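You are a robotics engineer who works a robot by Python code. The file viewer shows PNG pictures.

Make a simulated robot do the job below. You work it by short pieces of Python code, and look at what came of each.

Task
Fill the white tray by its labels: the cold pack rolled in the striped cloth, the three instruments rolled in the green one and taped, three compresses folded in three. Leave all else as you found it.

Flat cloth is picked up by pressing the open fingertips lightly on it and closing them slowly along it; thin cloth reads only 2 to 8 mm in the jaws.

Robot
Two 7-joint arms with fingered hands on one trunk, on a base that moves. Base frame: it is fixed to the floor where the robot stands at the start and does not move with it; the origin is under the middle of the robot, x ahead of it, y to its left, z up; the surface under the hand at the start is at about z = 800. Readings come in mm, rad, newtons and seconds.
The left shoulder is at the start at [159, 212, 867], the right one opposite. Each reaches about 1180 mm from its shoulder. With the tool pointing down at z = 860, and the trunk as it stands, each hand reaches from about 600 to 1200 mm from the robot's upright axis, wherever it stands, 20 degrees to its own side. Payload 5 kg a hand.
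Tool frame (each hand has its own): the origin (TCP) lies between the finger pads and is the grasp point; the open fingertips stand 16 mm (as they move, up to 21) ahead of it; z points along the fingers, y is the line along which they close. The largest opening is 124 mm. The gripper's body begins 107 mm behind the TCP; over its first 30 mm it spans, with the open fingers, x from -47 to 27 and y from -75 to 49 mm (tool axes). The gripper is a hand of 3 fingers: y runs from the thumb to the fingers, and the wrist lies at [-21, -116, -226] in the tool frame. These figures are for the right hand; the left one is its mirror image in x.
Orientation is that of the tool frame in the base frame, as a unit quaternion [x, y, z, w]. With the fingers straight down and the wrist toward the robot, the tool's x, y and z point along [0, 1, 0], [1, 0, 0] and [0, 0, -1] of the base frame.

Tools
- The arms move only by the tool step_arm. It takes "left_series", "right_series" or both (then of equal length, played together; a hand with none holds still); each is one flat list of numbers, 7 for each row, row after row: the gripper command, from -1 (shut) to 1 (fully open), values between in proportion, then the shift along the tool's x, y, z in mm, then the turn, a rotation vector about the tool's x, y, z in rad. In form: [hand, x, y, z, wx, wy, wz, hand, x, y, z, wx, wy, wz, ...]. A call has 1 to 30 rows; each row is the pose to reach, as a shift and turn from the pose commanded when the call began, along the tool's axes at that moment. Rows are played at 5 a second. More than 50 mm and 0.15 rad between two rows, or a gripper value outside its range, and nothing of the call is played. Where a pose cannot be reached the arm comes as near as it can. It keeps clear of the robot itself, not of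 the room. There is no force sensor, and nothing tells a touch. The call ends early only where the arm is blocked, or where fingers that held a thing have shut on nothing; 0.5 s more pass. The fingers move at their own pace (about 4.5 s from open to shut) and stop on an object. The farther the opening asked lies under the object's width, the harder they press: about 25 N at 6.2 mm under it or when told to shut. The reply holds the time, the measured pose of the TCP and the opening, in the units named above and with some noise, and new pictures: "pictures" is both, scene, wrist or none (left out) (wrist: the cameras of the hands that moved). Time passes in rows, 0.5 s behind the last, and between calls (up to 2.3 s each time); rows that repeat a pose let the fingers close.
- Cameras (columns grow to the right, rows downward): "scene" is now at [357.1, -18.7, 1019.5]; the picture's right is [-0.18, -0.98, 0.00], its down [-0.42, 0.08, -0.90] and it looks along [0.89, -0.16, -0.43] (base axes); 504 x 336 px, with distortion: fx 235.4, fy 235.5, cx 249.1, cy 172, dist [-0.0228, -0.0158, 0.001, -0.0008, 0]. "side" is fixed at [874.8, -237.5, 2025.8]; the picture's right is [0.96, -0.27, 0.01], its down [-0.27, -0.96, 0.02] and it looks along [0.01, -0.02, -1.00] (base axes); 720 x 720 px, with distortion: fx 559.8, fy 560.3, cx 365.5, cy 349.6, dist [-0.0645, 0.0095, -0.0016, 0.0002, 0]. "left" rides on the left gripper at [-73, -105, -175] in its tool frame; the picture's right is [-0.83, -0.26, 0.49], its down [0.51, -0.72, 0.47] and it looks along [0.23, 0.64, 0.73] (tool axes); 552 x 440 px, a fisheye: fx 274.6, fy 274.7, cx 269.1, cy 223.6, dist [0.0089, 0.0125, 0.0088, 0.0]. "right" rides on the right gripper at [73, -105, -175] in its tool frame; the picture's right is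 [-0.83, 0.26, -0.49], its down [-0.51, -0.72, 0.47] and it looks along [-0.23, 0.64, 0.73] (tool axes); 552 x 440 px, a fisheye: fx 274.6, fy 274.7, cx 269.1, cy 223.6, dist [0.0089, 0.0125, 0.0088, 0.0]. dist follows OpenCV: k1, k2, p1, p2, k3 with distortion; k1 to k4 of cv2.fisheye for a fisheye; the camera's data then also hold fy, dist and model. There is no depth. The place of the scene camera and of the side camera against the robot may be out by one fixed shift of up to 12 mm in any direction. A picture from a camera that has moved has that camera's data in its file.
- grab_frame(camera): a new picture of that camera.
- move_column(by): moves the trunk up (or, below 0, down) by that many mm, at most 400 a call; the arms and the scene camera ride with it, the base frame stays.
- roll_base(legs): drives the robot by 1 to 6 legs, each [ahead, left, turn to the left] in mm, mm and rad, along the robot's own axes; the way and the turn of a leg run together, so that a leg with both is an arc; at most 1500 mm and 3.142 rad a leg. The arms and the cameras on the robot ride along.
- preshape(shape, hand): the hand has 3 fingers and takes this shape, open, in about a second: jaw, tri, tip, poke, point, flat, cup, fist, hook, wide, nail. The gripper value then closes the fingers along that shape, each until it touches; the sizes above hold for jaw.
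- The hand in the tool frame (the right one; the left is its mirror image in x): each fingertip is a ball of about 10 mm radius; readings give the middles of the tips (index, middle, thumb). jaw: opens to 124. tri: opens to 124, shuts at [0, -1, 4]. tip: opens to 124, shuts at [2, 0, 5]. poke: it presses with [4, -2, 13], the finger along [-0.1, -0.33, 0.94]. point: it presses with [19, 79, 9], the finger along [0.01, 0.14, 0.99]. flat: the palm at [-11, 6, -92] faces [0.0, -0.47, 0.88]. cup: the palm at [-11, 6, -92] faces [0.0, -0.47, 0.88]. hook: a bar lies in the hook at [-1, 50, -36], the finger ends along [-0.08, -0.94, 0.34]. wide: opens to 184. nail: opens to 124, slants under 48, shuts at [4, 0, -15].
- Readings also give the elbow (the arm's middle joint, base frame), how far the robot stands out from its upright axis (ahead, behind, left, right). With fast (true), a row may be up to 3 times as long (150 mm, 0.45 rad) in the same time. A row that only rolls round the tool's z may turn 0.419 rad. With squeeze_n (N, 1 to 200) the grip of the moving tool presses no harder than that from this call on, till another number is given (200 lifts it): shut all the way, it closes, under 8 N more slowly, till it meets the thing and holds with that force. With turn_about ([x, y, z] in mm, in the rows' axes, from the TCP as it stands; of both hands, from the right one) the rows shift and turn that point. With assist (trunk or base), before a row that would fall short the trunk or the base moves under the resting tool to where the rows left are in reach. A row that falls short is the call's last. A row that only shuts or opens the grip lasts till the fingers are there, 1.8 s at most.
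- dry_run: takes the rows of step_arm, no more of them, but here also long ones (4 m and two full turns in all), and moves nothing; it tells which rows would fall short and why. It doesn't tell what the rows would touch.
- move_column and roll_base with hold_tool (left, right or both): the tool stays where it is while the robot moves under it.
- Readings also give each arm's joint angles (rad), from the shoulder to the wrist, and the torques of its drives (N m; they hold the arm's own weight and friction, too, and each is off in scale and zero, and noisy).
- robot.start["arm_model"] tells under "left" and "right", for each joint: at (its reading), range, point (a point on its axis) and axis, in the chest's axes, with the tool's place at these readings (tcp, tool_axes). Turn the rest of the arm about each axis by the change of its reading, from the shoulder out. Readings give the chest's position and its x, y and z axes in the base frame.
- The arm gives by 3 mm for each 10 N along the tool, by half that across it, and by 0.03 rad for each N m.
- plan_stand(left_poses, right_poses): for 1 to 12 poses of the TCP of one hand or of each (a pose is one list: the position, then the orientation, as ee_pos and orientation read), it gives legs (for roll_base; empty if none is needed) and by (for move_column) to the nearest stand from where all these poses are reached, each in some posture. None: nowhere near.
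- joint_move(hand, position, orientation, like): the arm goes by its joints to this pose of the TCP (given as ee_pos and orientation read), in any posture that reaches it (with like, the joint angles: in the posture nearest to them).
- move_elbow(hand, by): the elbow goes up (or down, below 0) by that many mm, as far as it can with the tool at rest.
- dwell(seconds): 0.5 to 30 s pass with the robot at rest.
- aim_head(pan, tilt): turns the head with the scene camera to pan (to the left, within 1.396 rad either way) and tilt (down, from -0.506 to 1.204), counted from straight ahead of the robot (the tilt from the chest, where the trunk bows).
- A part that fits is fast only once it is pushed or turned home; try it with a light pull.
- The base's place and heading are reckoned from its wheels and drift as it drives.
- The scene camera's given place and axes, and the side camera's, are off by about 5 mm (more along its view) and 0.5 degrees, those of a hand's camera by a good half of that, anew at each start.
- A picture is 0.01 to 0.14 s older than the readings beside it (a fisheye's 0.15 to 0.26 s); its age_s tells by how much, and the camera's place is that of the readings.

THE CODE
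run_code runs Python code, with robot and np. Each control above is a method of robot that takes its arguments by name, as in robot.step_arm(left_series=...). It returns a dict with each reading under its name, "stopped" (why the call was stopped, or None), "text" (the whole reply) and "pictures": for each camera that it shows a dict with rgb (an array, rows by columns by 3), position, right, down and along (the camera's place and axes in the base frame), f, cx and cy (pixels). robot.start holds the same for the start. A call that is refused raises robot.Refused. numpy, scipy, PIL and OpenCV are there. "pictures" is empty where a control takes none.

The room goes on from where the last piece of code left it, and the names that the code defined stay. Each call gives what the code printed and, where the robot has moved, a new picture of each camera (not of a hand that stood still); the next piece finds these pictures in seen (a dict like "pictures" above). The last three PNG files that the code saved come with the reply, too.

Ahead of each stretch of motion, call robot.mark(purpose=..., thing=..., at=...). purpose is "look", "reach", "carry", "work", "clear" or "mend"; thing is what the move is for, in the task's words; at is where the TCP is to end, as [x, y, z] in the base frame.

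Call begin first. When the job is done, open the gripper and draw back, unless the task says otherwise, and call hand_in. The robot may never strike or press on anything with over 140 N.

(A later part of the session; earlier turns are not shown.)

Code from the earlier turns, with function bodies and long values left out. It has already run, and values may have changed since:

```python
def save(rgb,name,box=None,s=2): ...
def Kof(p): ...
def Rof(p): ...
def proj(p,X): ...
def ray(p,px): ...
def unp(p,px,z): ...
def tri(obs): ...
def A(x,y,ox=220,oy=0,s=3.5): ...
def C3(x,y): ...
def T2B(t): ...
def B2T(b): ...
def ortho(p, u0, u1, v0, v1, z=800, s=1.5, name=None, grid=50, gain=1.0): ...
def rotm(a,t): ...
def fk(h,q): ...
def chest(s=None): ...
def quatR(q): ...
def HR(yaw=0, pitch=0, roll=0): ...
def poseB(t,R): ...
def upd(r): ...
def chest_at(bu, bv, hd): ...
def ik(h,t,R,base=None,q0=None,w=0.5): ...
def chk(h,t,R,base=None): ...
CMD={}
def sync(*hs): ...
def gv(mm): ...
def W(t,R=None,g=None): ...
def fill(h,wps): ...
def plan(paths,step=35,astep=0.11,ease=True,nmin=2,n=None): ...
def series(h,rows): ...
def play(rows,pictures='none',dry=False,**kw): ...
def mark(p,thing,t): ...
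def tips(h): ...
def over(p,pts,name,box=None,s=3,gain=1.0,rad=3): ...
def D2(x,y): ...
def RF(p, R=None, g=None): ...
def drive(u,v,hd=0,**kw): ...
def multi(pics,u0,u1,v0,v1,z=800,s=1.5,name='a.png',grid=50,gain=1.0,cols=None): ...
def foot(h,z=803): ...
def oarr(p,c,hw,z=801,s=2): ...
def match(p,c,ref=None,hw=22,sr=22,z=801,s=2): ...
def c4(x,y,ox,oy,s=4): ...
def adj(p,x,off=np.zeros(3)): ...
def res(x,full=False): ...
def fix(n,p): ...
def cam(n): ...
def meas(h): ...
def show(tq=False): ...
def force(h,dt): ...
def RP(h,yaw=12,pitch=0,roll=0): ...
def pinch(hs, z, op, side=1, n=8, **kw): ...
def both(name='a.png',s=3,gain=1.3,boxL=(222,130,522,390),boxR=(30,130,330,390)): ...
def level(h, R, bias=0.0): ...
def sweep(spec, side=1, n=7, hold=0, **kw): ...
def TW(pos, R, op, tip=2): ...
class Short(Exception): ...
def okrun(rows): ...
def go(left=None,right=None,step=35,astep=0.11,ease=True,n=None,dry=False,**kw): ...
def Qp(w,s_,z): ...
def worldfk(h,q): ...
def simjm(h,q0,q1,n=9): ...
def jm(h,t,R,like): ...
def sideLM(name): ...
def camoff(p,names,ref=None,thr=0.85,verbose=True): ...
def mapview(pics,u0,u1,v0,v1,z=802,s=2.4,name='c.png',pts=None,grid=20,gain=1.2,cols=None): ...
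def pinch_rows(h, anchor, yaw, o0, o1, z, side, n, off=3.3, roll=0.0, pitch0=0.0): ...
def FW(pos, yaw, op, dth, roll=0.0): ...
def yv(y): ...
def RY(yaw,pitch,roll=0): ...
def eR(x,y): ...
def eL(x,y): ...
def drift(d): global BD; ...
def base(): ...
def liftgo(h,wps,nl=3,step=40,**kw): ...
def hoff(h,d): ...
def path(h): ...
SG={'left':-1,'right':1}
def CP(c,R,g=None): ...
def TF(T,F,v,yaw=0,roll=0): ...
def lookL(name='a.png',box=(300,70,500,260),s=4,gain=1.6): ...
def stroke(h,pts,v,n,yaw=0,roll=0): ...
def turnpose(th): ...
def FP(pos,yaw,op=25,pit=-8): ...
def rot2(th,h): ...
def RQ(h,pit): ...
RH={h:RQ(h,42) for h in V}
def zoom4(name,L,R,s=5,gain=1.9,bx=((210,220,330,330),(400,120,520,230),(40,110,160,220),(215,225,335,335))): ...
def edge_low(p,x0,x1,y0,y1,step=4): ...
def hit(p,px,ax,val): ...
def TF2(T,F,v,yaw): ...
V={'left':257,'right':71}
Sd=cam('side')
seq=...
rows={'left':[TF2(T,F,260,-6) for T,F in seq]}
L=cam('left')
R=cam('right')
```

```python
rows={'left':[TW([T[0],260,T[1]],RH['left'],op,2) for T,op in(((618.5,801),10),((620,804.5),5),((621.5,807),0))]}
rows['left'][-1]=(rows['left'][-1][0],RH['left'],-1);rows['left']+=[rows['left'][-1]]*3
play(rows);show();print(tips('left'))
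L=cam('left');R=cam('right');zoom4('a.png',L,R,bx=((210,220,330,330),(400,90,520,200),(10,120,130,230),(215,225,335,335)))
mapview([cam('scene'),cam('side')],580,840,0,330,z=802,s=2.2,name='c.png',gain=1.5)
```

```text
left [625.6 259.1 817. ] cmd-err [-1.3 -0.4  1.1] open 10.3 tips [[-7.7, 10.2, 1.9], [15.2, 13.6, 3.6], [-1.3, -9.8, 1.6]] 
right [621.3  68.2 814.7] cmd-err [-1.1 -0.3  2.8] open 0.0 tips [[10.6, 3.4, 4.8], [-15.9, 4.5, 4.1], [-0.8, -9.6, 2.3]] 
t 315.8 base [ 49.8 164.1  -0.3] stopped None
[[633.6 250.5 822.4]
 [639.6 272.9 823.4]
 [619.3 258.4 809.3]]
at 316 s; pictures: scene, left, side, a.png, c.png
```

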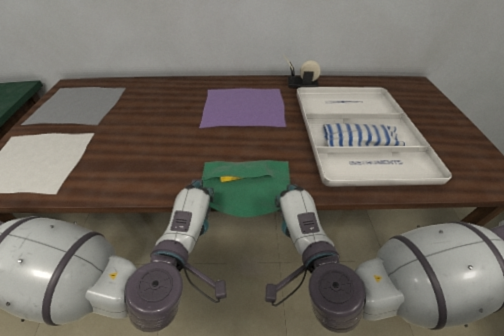

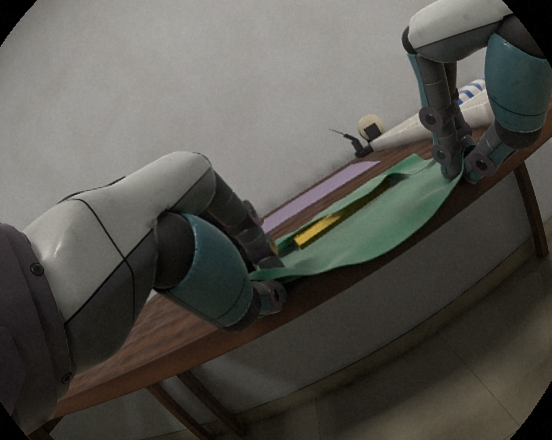

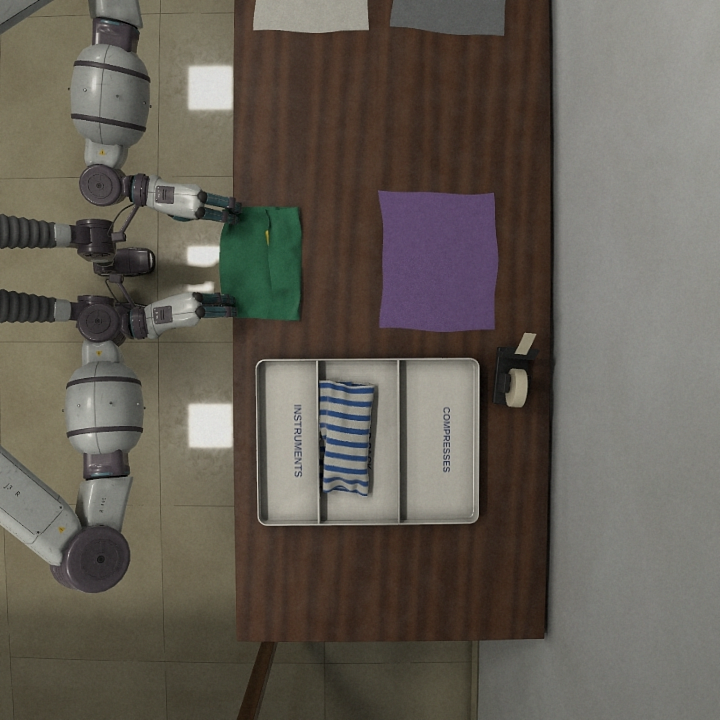

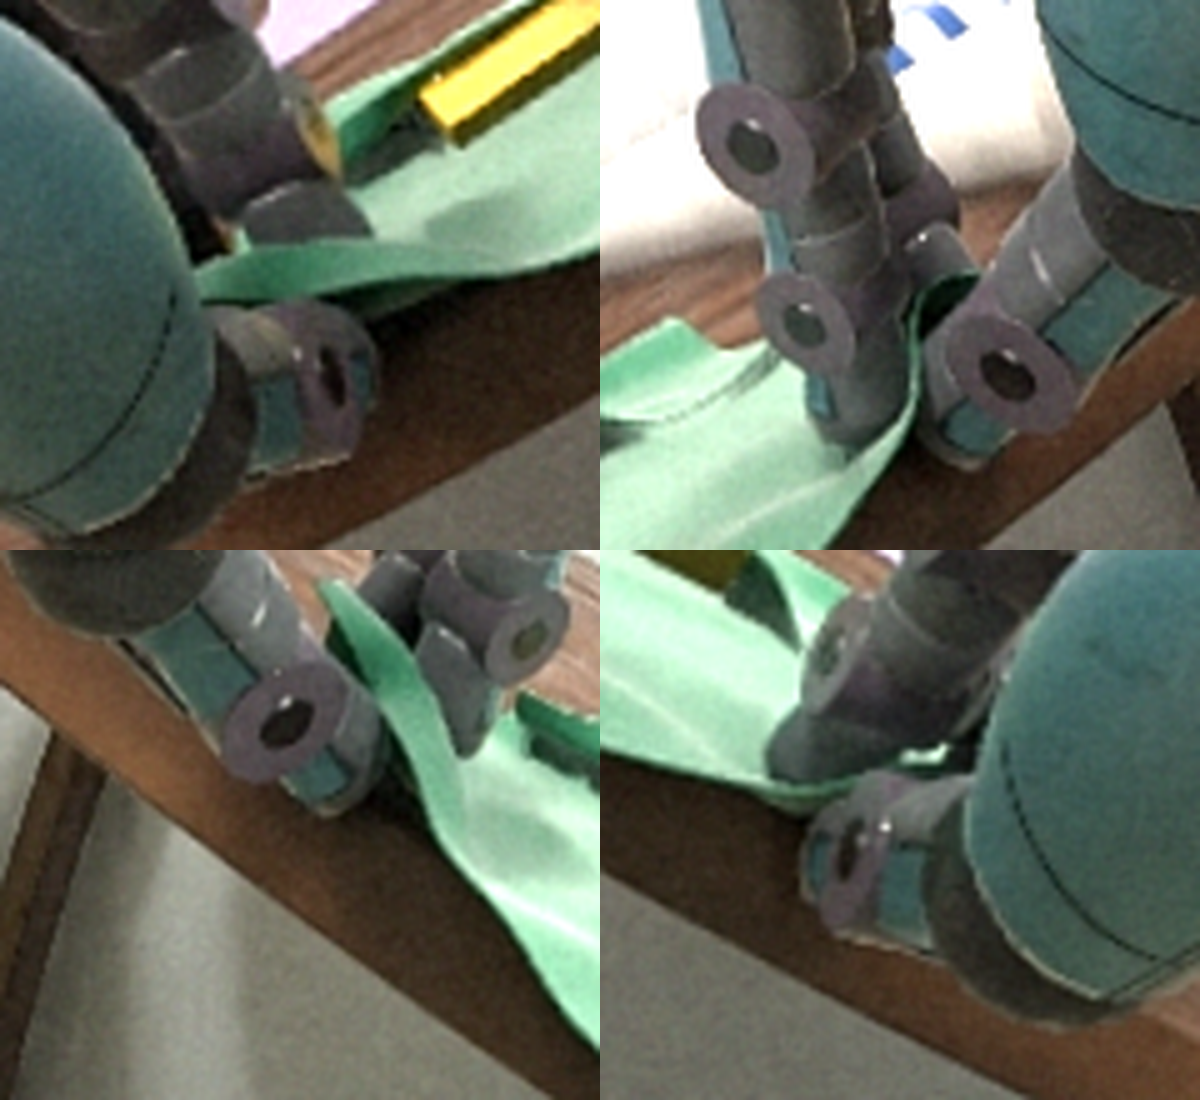

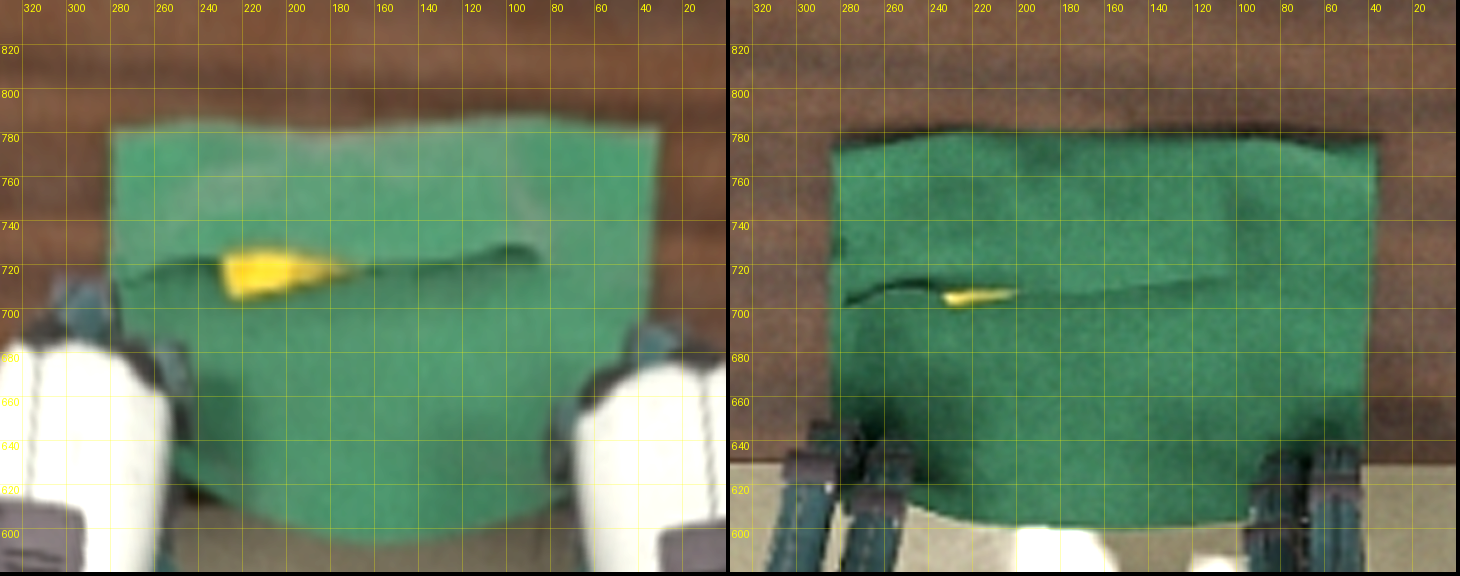

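```python
mark('work','green cloth tail over the instruments',[815,66,828])
V2={'left':261,'right':66}
wp={h:[CP([632,(V2[h]+CMD[h][0][1])/2,832],HR(6*SG[h],35)),CP([657,V2[h],864],RP(h,9,20)),CP([697,V2[h],883],RP(h,9,2)),CP([740,V2[h],880],RP(h,9,-15)),CP([775,V2[h],862],RP(h,9,-28)),CP([795,V2[h],845],RP(h,9,-36))] for h in V}
go(**wp,step=15,astep=0.09);show()
L,R=both('a.png',s=2.2,gain=1.5,boxL=(180,60,552,400),boxR=(0,60,372,400))
mapview([cam('scene'),L,cam('side')],640,860,10,320,z=815,s=1.9,name='c.png',gain=1.5)
```

```text
left [799.8 260.3 848.5] cmd-err [-0.4 -0.3  1.4] open 0.0 tips [[-8.0, 9.6, 4.7], [16.4, 6.0, 2.6], [1.1, -5.4, 2.0]] 
right [799.4  67.  849.1] cmd-err [-0.8  0.5  2. ] open 0.0 tips [[4.1, 4.0, 5.4], [-14.8, 2.3, 3.8], [-2.1, -11.4, 3.1]] 
t 320.1 base [ 49.9 164.1  -0.3] stopped None
at 321 s; pictures: scene, right, left, side, a.png, c.png
```

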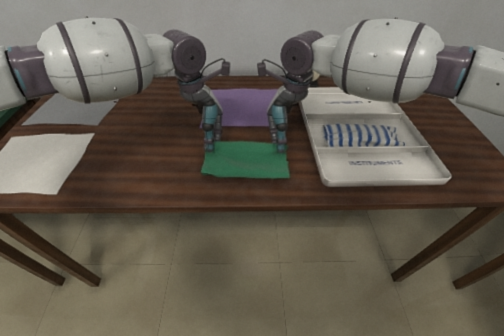

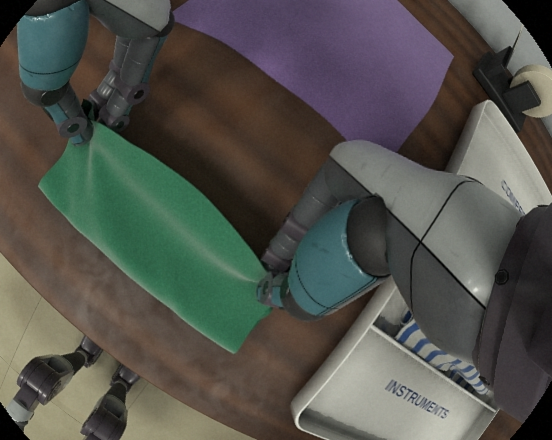

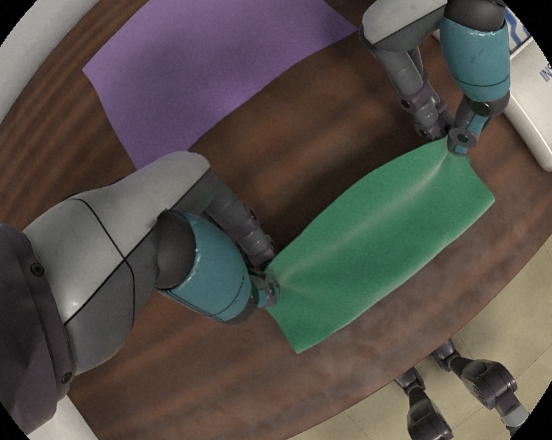

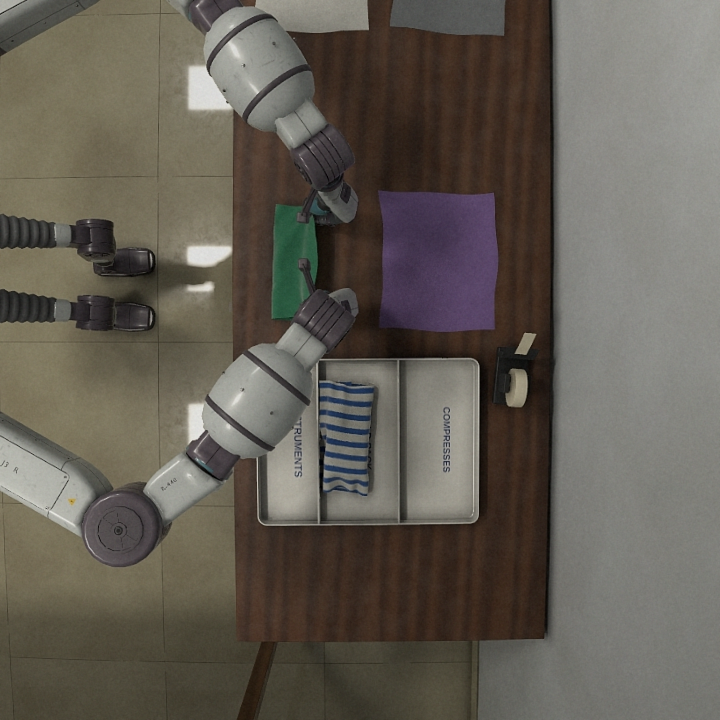

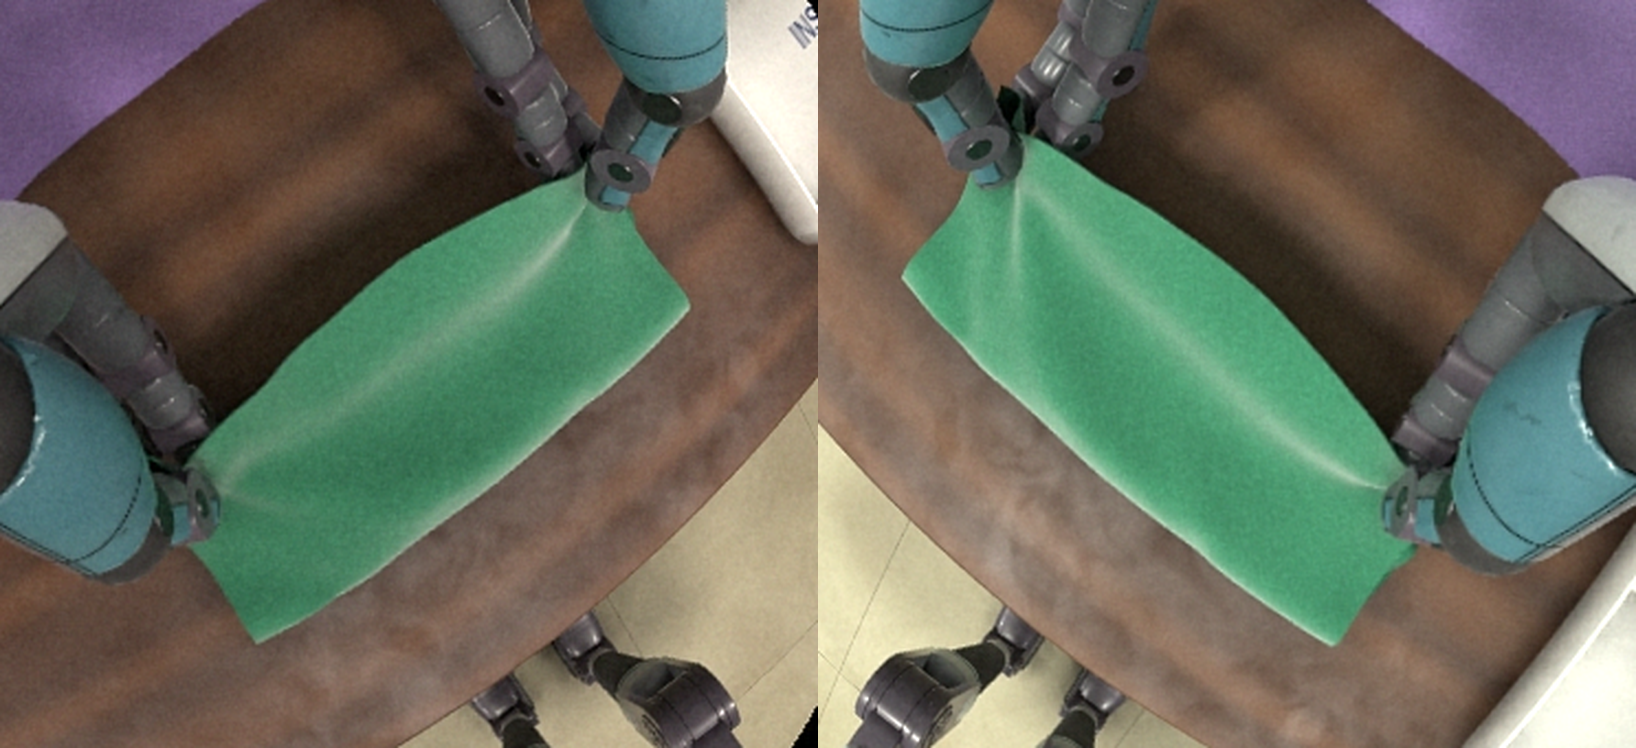

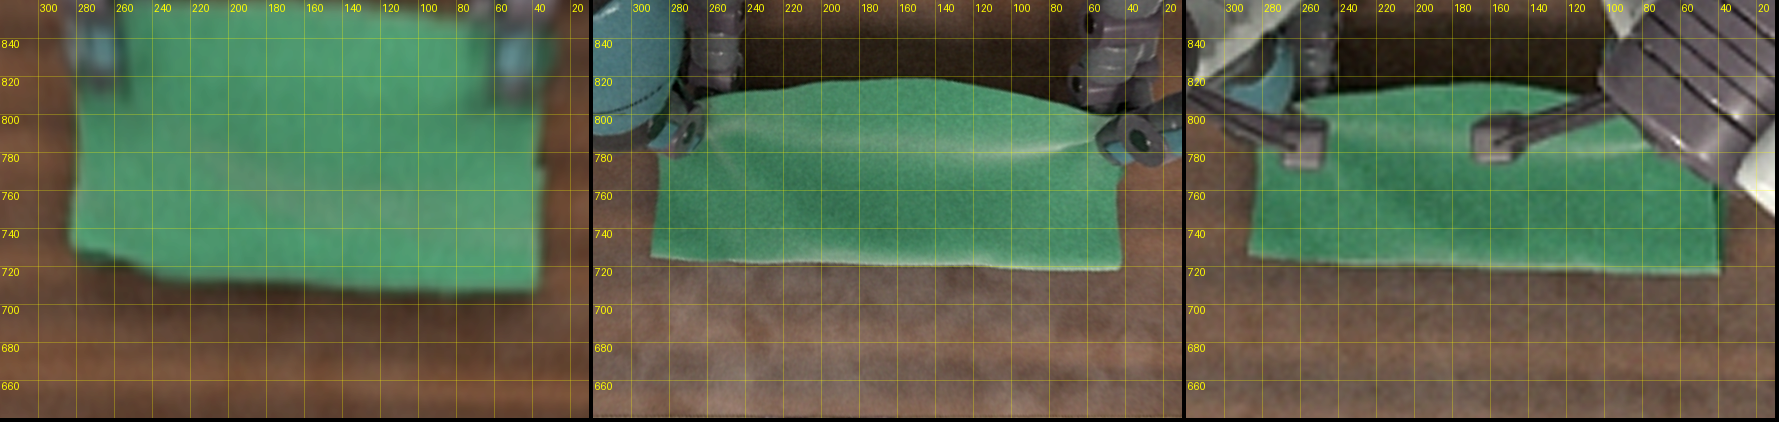

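```python
UE={'left':805,'right':814}
go(**{h:[CP([UE[h]-4,V2[h],833],RP(h,9,-38)),CP([UE[h],V2[h],823],RP(h,9,-40))] for h in V},step=8,astep=0.09);show()
L,R=both('a.png',s=2.2,gain=1.5,boxL=(180,60,552,400),boxR=(0,60,372,400));Sc=cam('scene')
mapview([Sc,L],690,850,10,320,z=815,s=2.6,name='c.png',gain=1.5)
```

```text
left [810.  260.9 825.6] cmd-err [-0.4  0.4  0.8] open 0.0 tips [[-8.0, 9.6, 4.7], [16.4, 6.0, 2.6], [1.1, -5.4, 2.0]] 
right [818.5  66.8 825.6] cmd-err [-0.8  0.3  0.9] open 0.0 tips [[3.8, 3.6, 5.2], [-16.3, 2.7, 4.6], [-3.2, -12.1, 3.2]] 
t 322.3 base [ 49.8 164.1  -0.3] stopped None
at 322 s; pictures: scene, right, left, side, a.png, c.png
```

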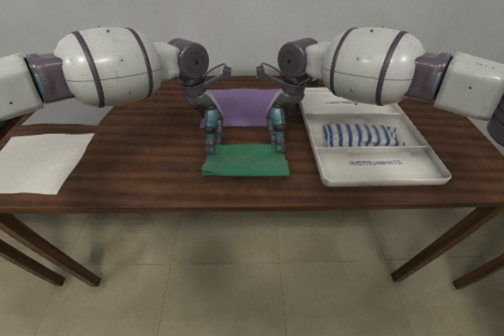

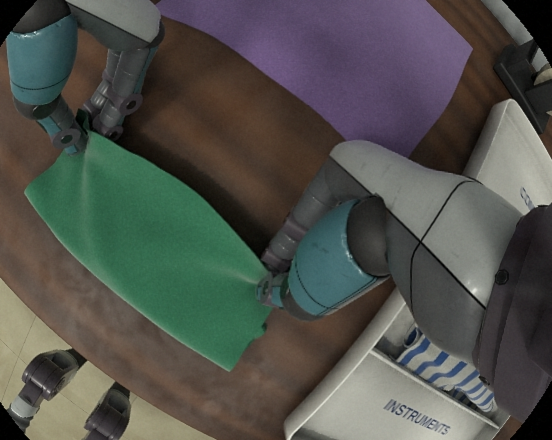

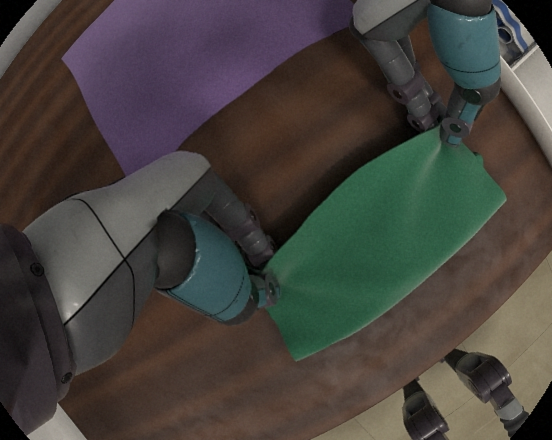

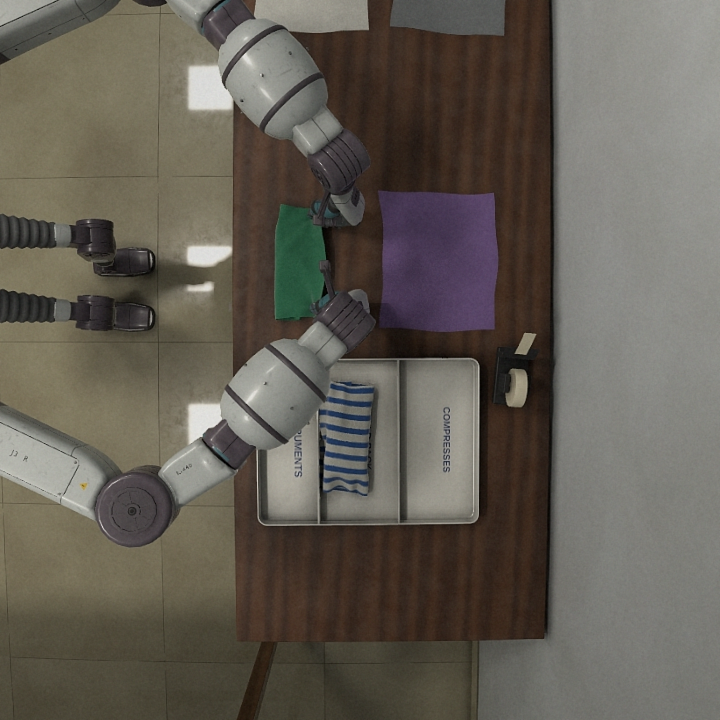

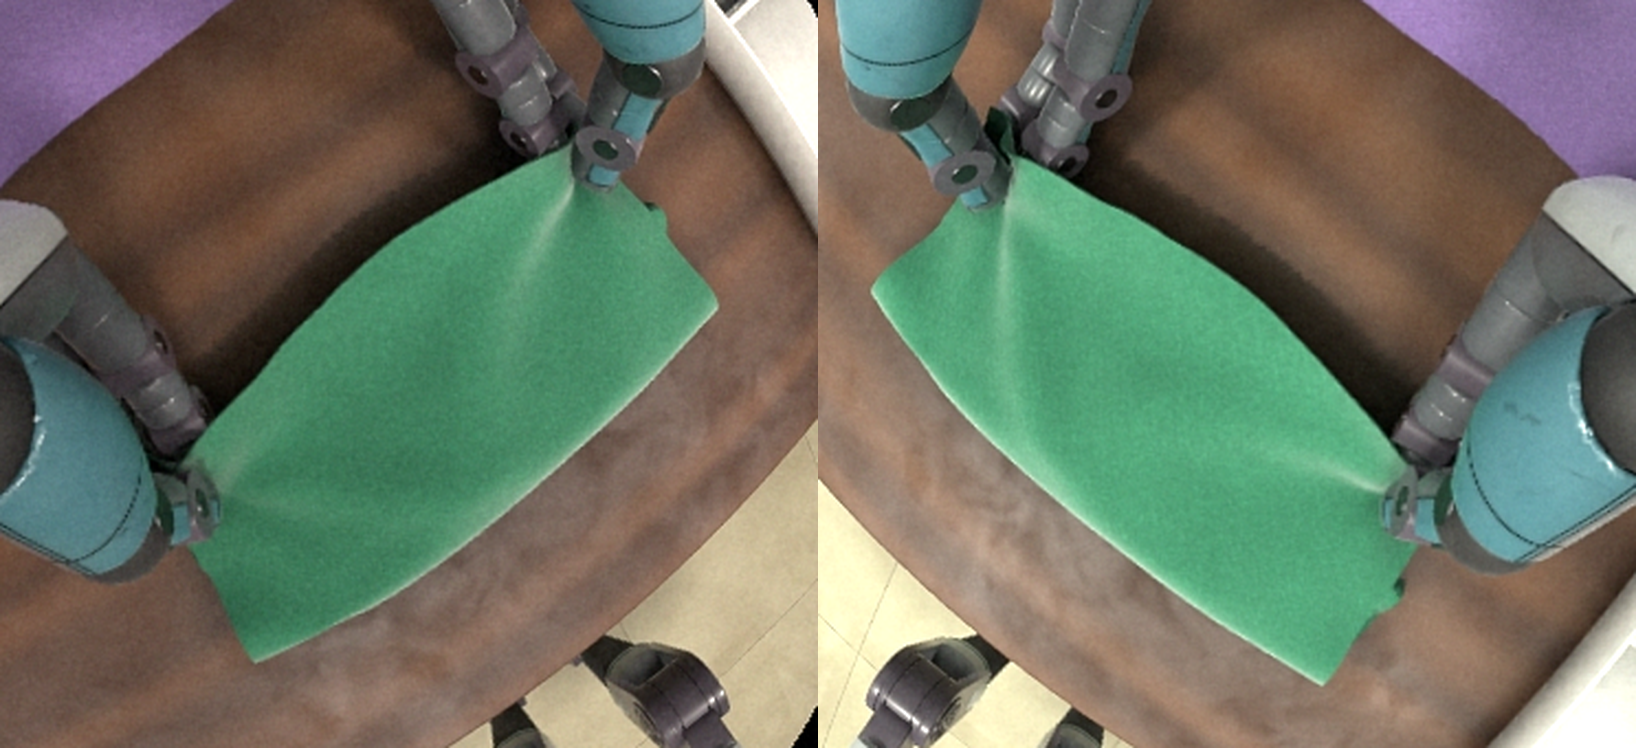

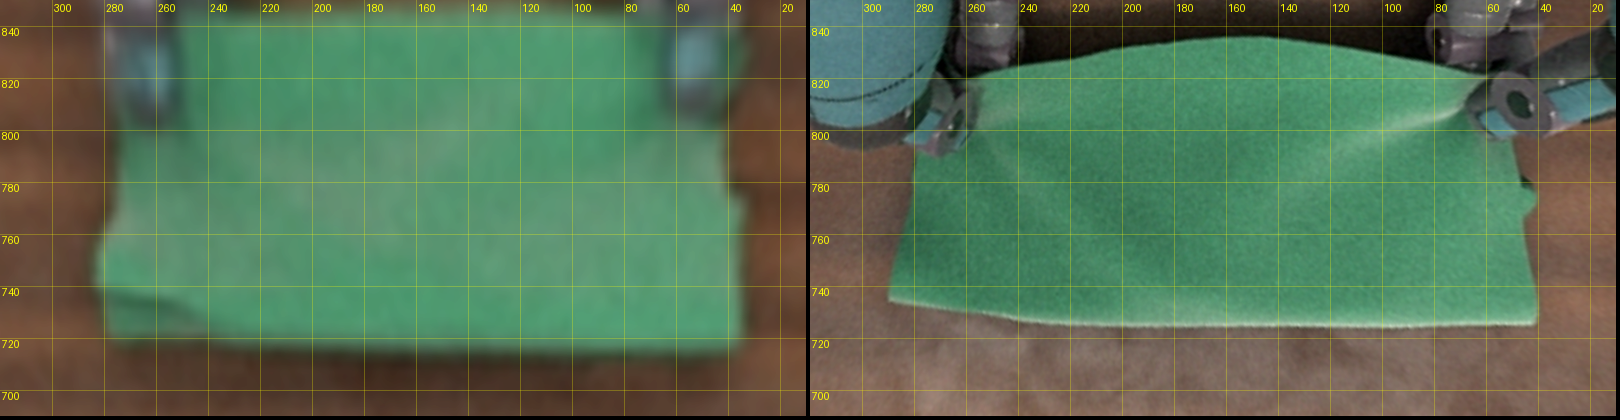

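```python
mark('clear','green cloth tail',[860,66,865])
rows={h:[] for h in V}
for h in V:
    p,R_=CMD[h];f0=p+R_@np.array([0,7,5.])
    for i in range(1,6): rows[h].append(TW(f0+np.array([0.5*i,0,0]),R_,5*i,0))
    for d in([6,0,0],[14,0,0],[24,0,2],[34,0,9],[41,0,22],[44,0,36]): rows[h].append(TW(f0+np.array(d,float),R_,26,0))
print(okrun(rows));r=play(rows);show()
L,R=both('a.png',s=2.2,gain=1.5,boxL=(180,60,552,400),boxR=(0,60,372,400))
Sc=cam('scene');mapview([Sc,L,cam('side')],690,860,10,320,z=815,s=3.0,name='c.png',gain=1.6,cols=1,grid=10)
```

```text
(True, 'every row is in reach')
left [842.3 262.4 872.4] cmd-err [ 0.  -0.6  1.5] open 25.8 tips [[-8.0, 22.3, 4.9], [14.7, 21.8, 4.7], [-0.1, -22.9, 3.3]] 
right [850.   63.8 871.3] cmd-err [-1.3 -0.2  0.4] open 27.4 tips [[7.9, 21.8, 4.6], [-15.2, 22.7, 4.6], [-0.1, -22.9, 3.3]] 
t 325.2 base [ 49.8 164.1  -0.3] stopped None
at 325 s; pictures: scene, right, left, side, a.png, c.png
```

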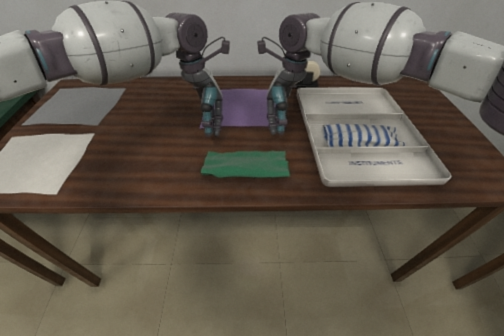

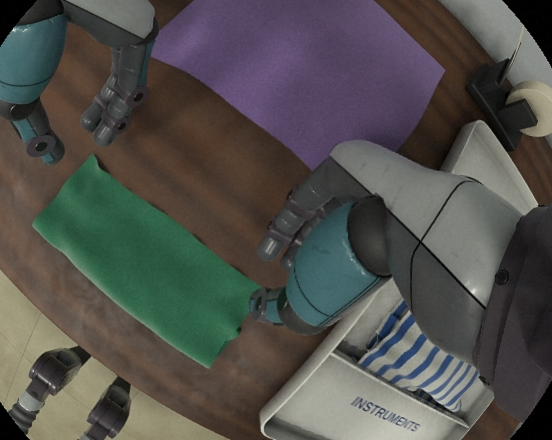

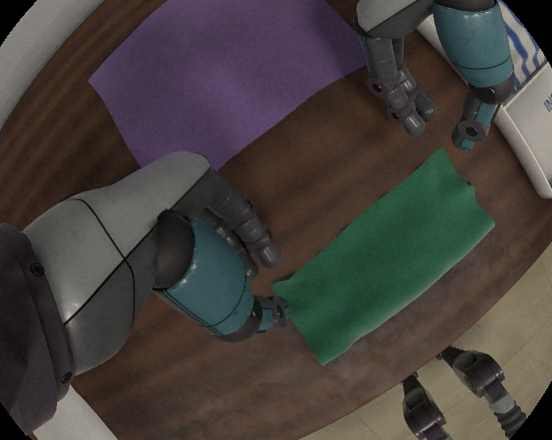

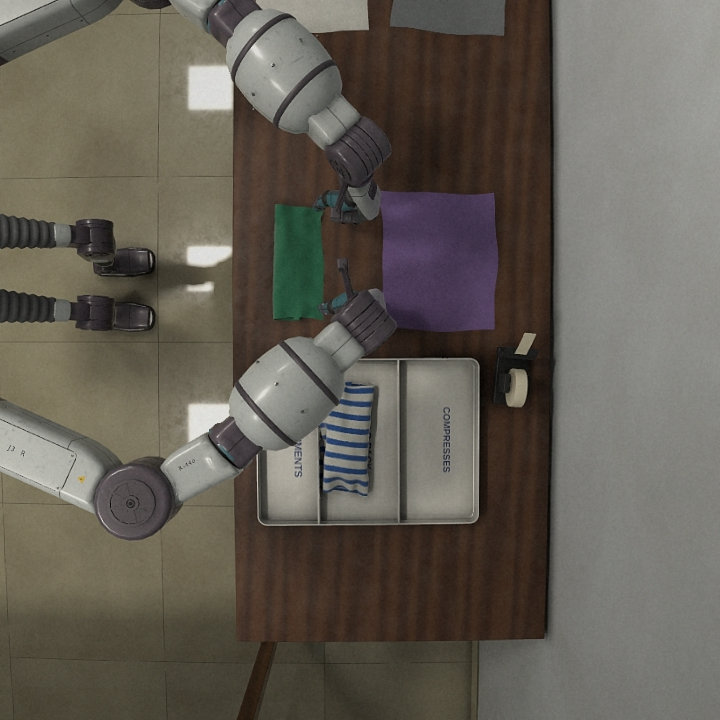

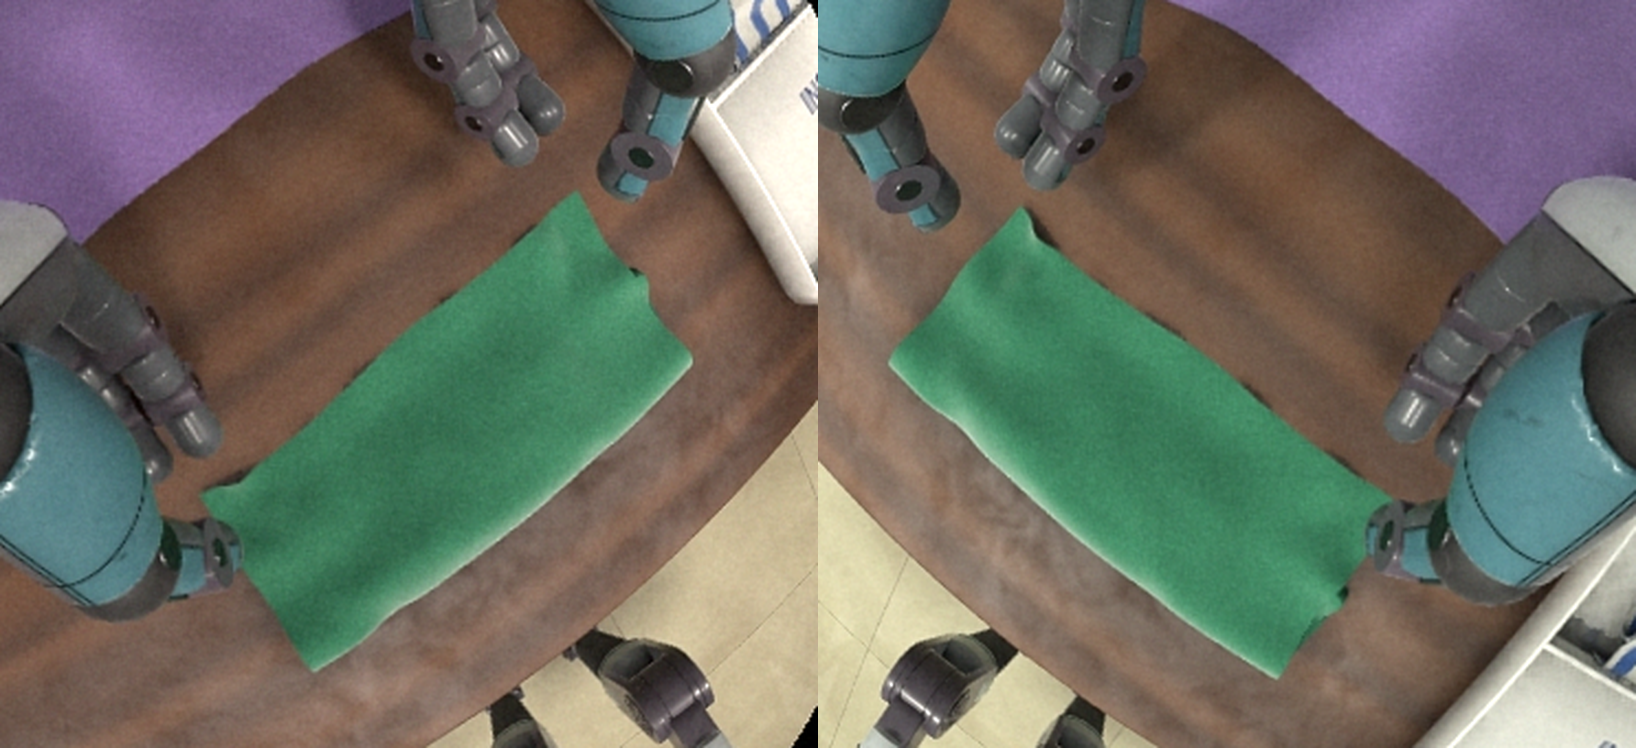

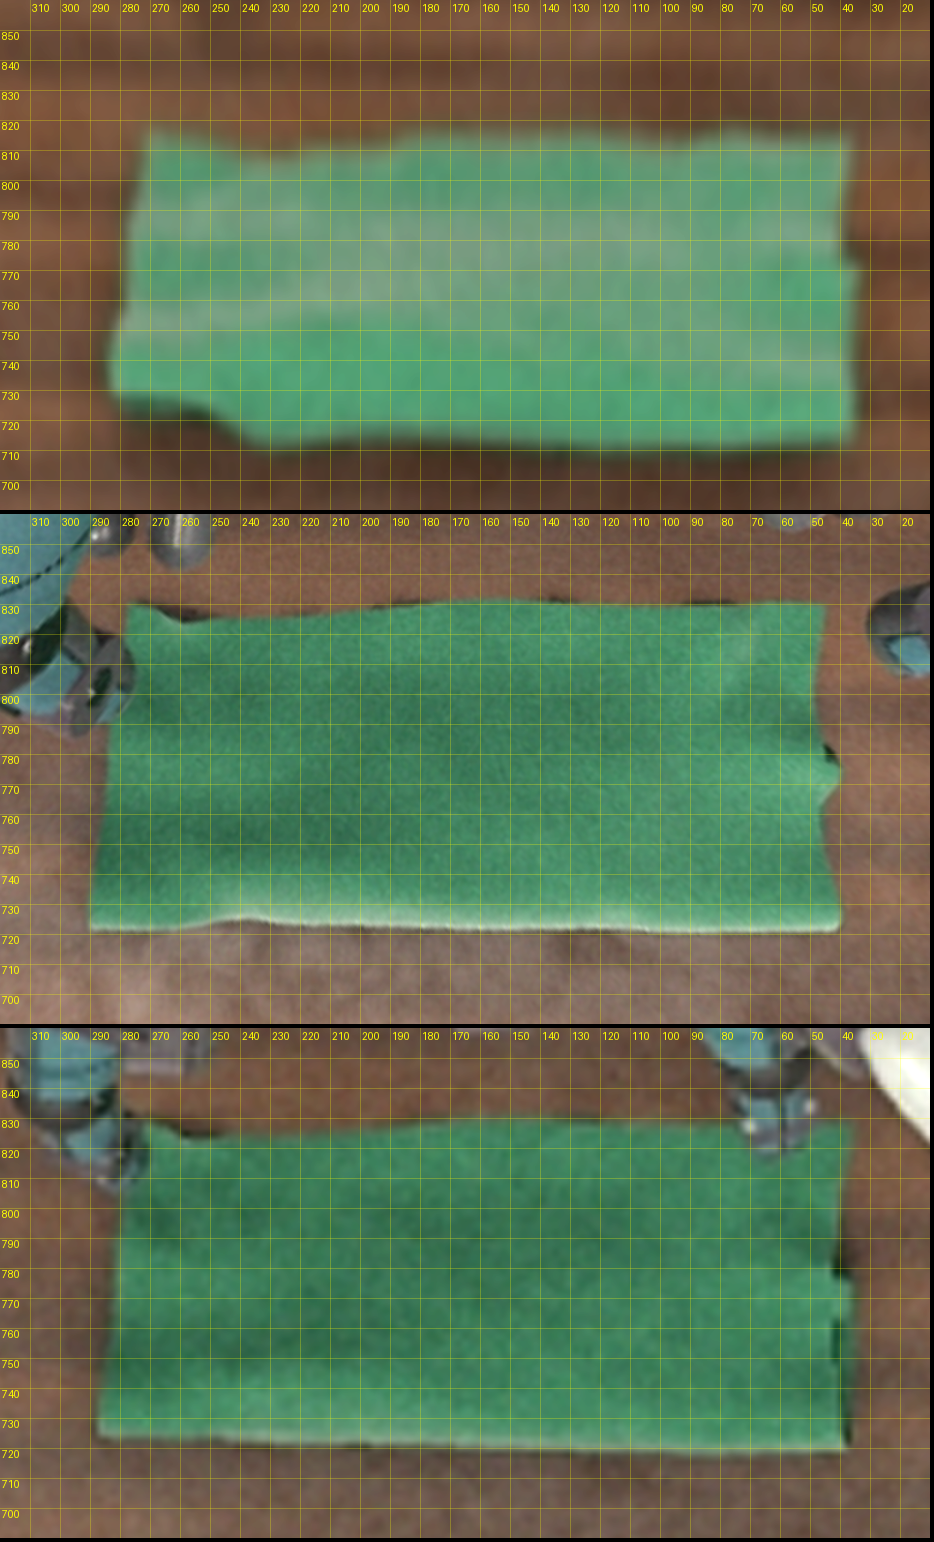

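```python
def IX(h,u,v,z,yaw=25,pit=-10,op=20):
    R_=RP(h,yaw,pit);t=np.array([8.5*SG[h],op/2+9.5,5.]);return W(np.array([u,v,z])-R_@t,R_,gv(op))
VI={'left':216,'right':116}
mark('work','green cloth roll',[746,100,838])
wp={h:[IX(h,800,VI[h]-SG[h]*25,868,17,-25,24),IX(h,766,VI[h],846)] for h in V}
go(**wp,step=20);show();e0={h:meas(h)[0]-CMD[h][0] for h in V}
go(**{h:[IX(h,766,VI[h],829)] for h in V},n=4);show()
for h in V: print(tips(h),meas(h)[0]-CMD[h][0]-e0[h])
L,R=both('a.png',s=2.2,gain=1.5,boxL=(180,60,552,400),boxR=(0,60,372,400))
```

```text
left [753.7 231.5 854.4] cmd-err [ 0.7 -0.4  1. ] open 20.9 tips [[-8.2, 18.2, 5.5], [14.7, 20.1, 5.3], [0.7, -20.9, 2.9]] 
right [751.9 100.4 853.6] cmd-err [-1.1  0.4  0.3] open 20.9 tips [[7.9, 19.1, 5.7], [-15.2, 19.9, 4.5], [-0.6, -21.1, 2.9]] 
t 327.4 base [ 49.8 164.1  -0.3] stopped None
left [753.3 232.2 837.1] cmd-err [0.3 0.3 0.7] open 20.9 tips [[-8.2, 18.2, 5.5], [14.7, 20.1, 5.3], [0.7, -20.9, 2.9]] 
right [752.1  99.5 836.6] cmd-err [-0.9 -0.5  0.3] open 20.9 tips [[7.9, 19.1, 5.7], [-15.2, 19.9, 4.5], [-0.6, -21.1, 2.9]] 
t 328.4 base [ 49.9 164.1  -0.3] stopped None
[[765.2 217.1 829.5]
 [776.4 237.  827.6]
 [734.4 241.7 837.5]] [-0.4  0.7 -0.3]
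[[764.9 114.7 828.6]
 [775.4  94.1 828. ]
 [733.   90.1 837. ]] [ 0.1 -0.9  0. ]
at 328 s; pictures: scene, right, left, side, a.png
```

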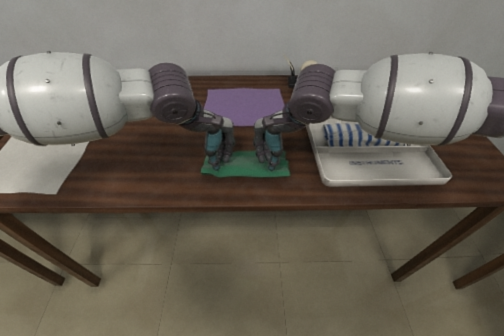

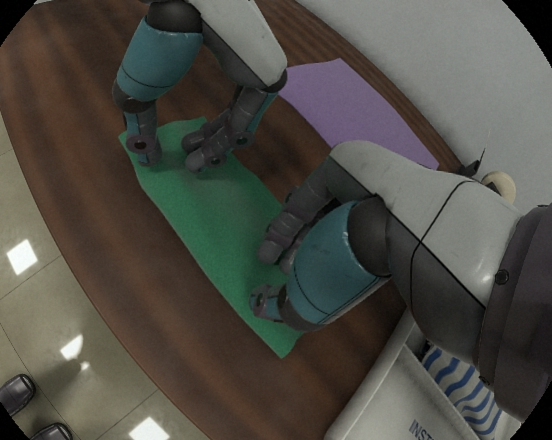

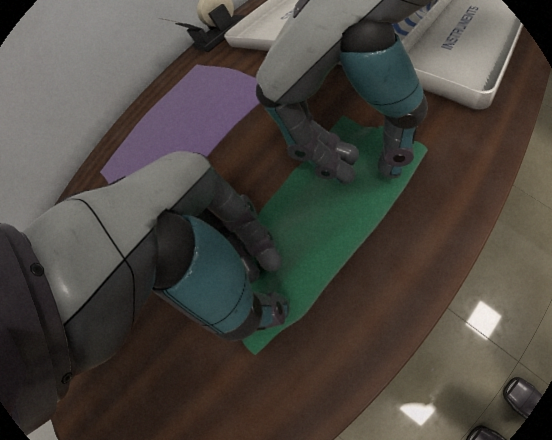

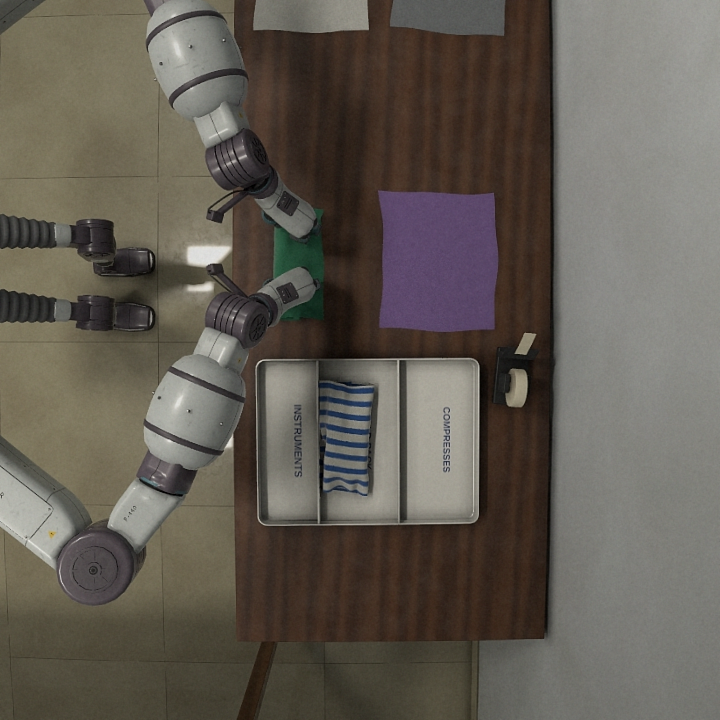

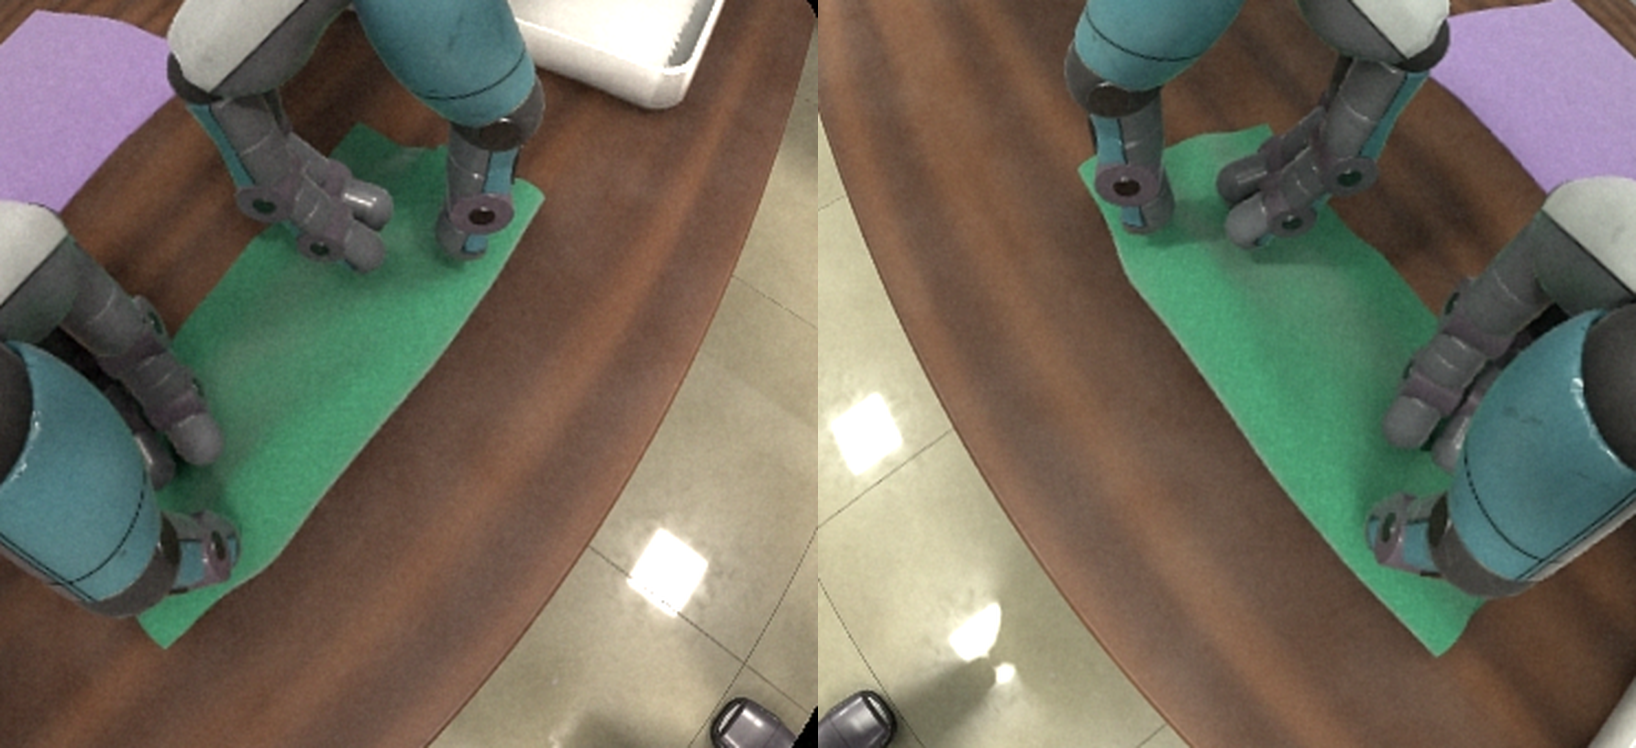

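```python
go(**{h:[IX(h,764,VI[h],824)] for h in V},n=2);show()
for h in V: print(tips(h),meas(h)[0]-CMD[h][0]-e0[h])
L,R=both('a.png',s=2.2,gain=1.5,boxL=(180,60,552,400),boxR=(0,60,372,400))
Sc=cam('scene');mapview([Sc,L,R],690,860,10,320,z=815,s=2.0,name='c.png',gain=1.6,grid=10)
```

```text
left [751.  231.2 832.3] cmd-err [-0.  -0.8  0.9] open 20.9 tips [[-8.2, 18.2, 5.5], [14.7, 20.1, 5.3], [0.7, -20.9, 2.9]] 
right [750.4  99.7 832.2] cmd-err [-0.6 -0.4  0.9] open 20.9 tips [[7.9, 19.1, 5.7], [-15.2, 19.9, 4.5], [-0.6, -21.1, 2.9]] 
t 329.3 base [ 49.9 164.1  -0.3] stopped None
[[762.9 216.  824.7]
 [774.1 236.  822.8]
 [732.1 240.6 832.7]] [-0.7 -0.3 -0.1]
[[763.2 114.9 824.2]
 [773.7  94.3 823.6]
 [731.3  90.2 832.6]] [ 0.4 -0.7  0.6]
at 329 s; pictures: scene, right, left, side, a.png, c.png
```

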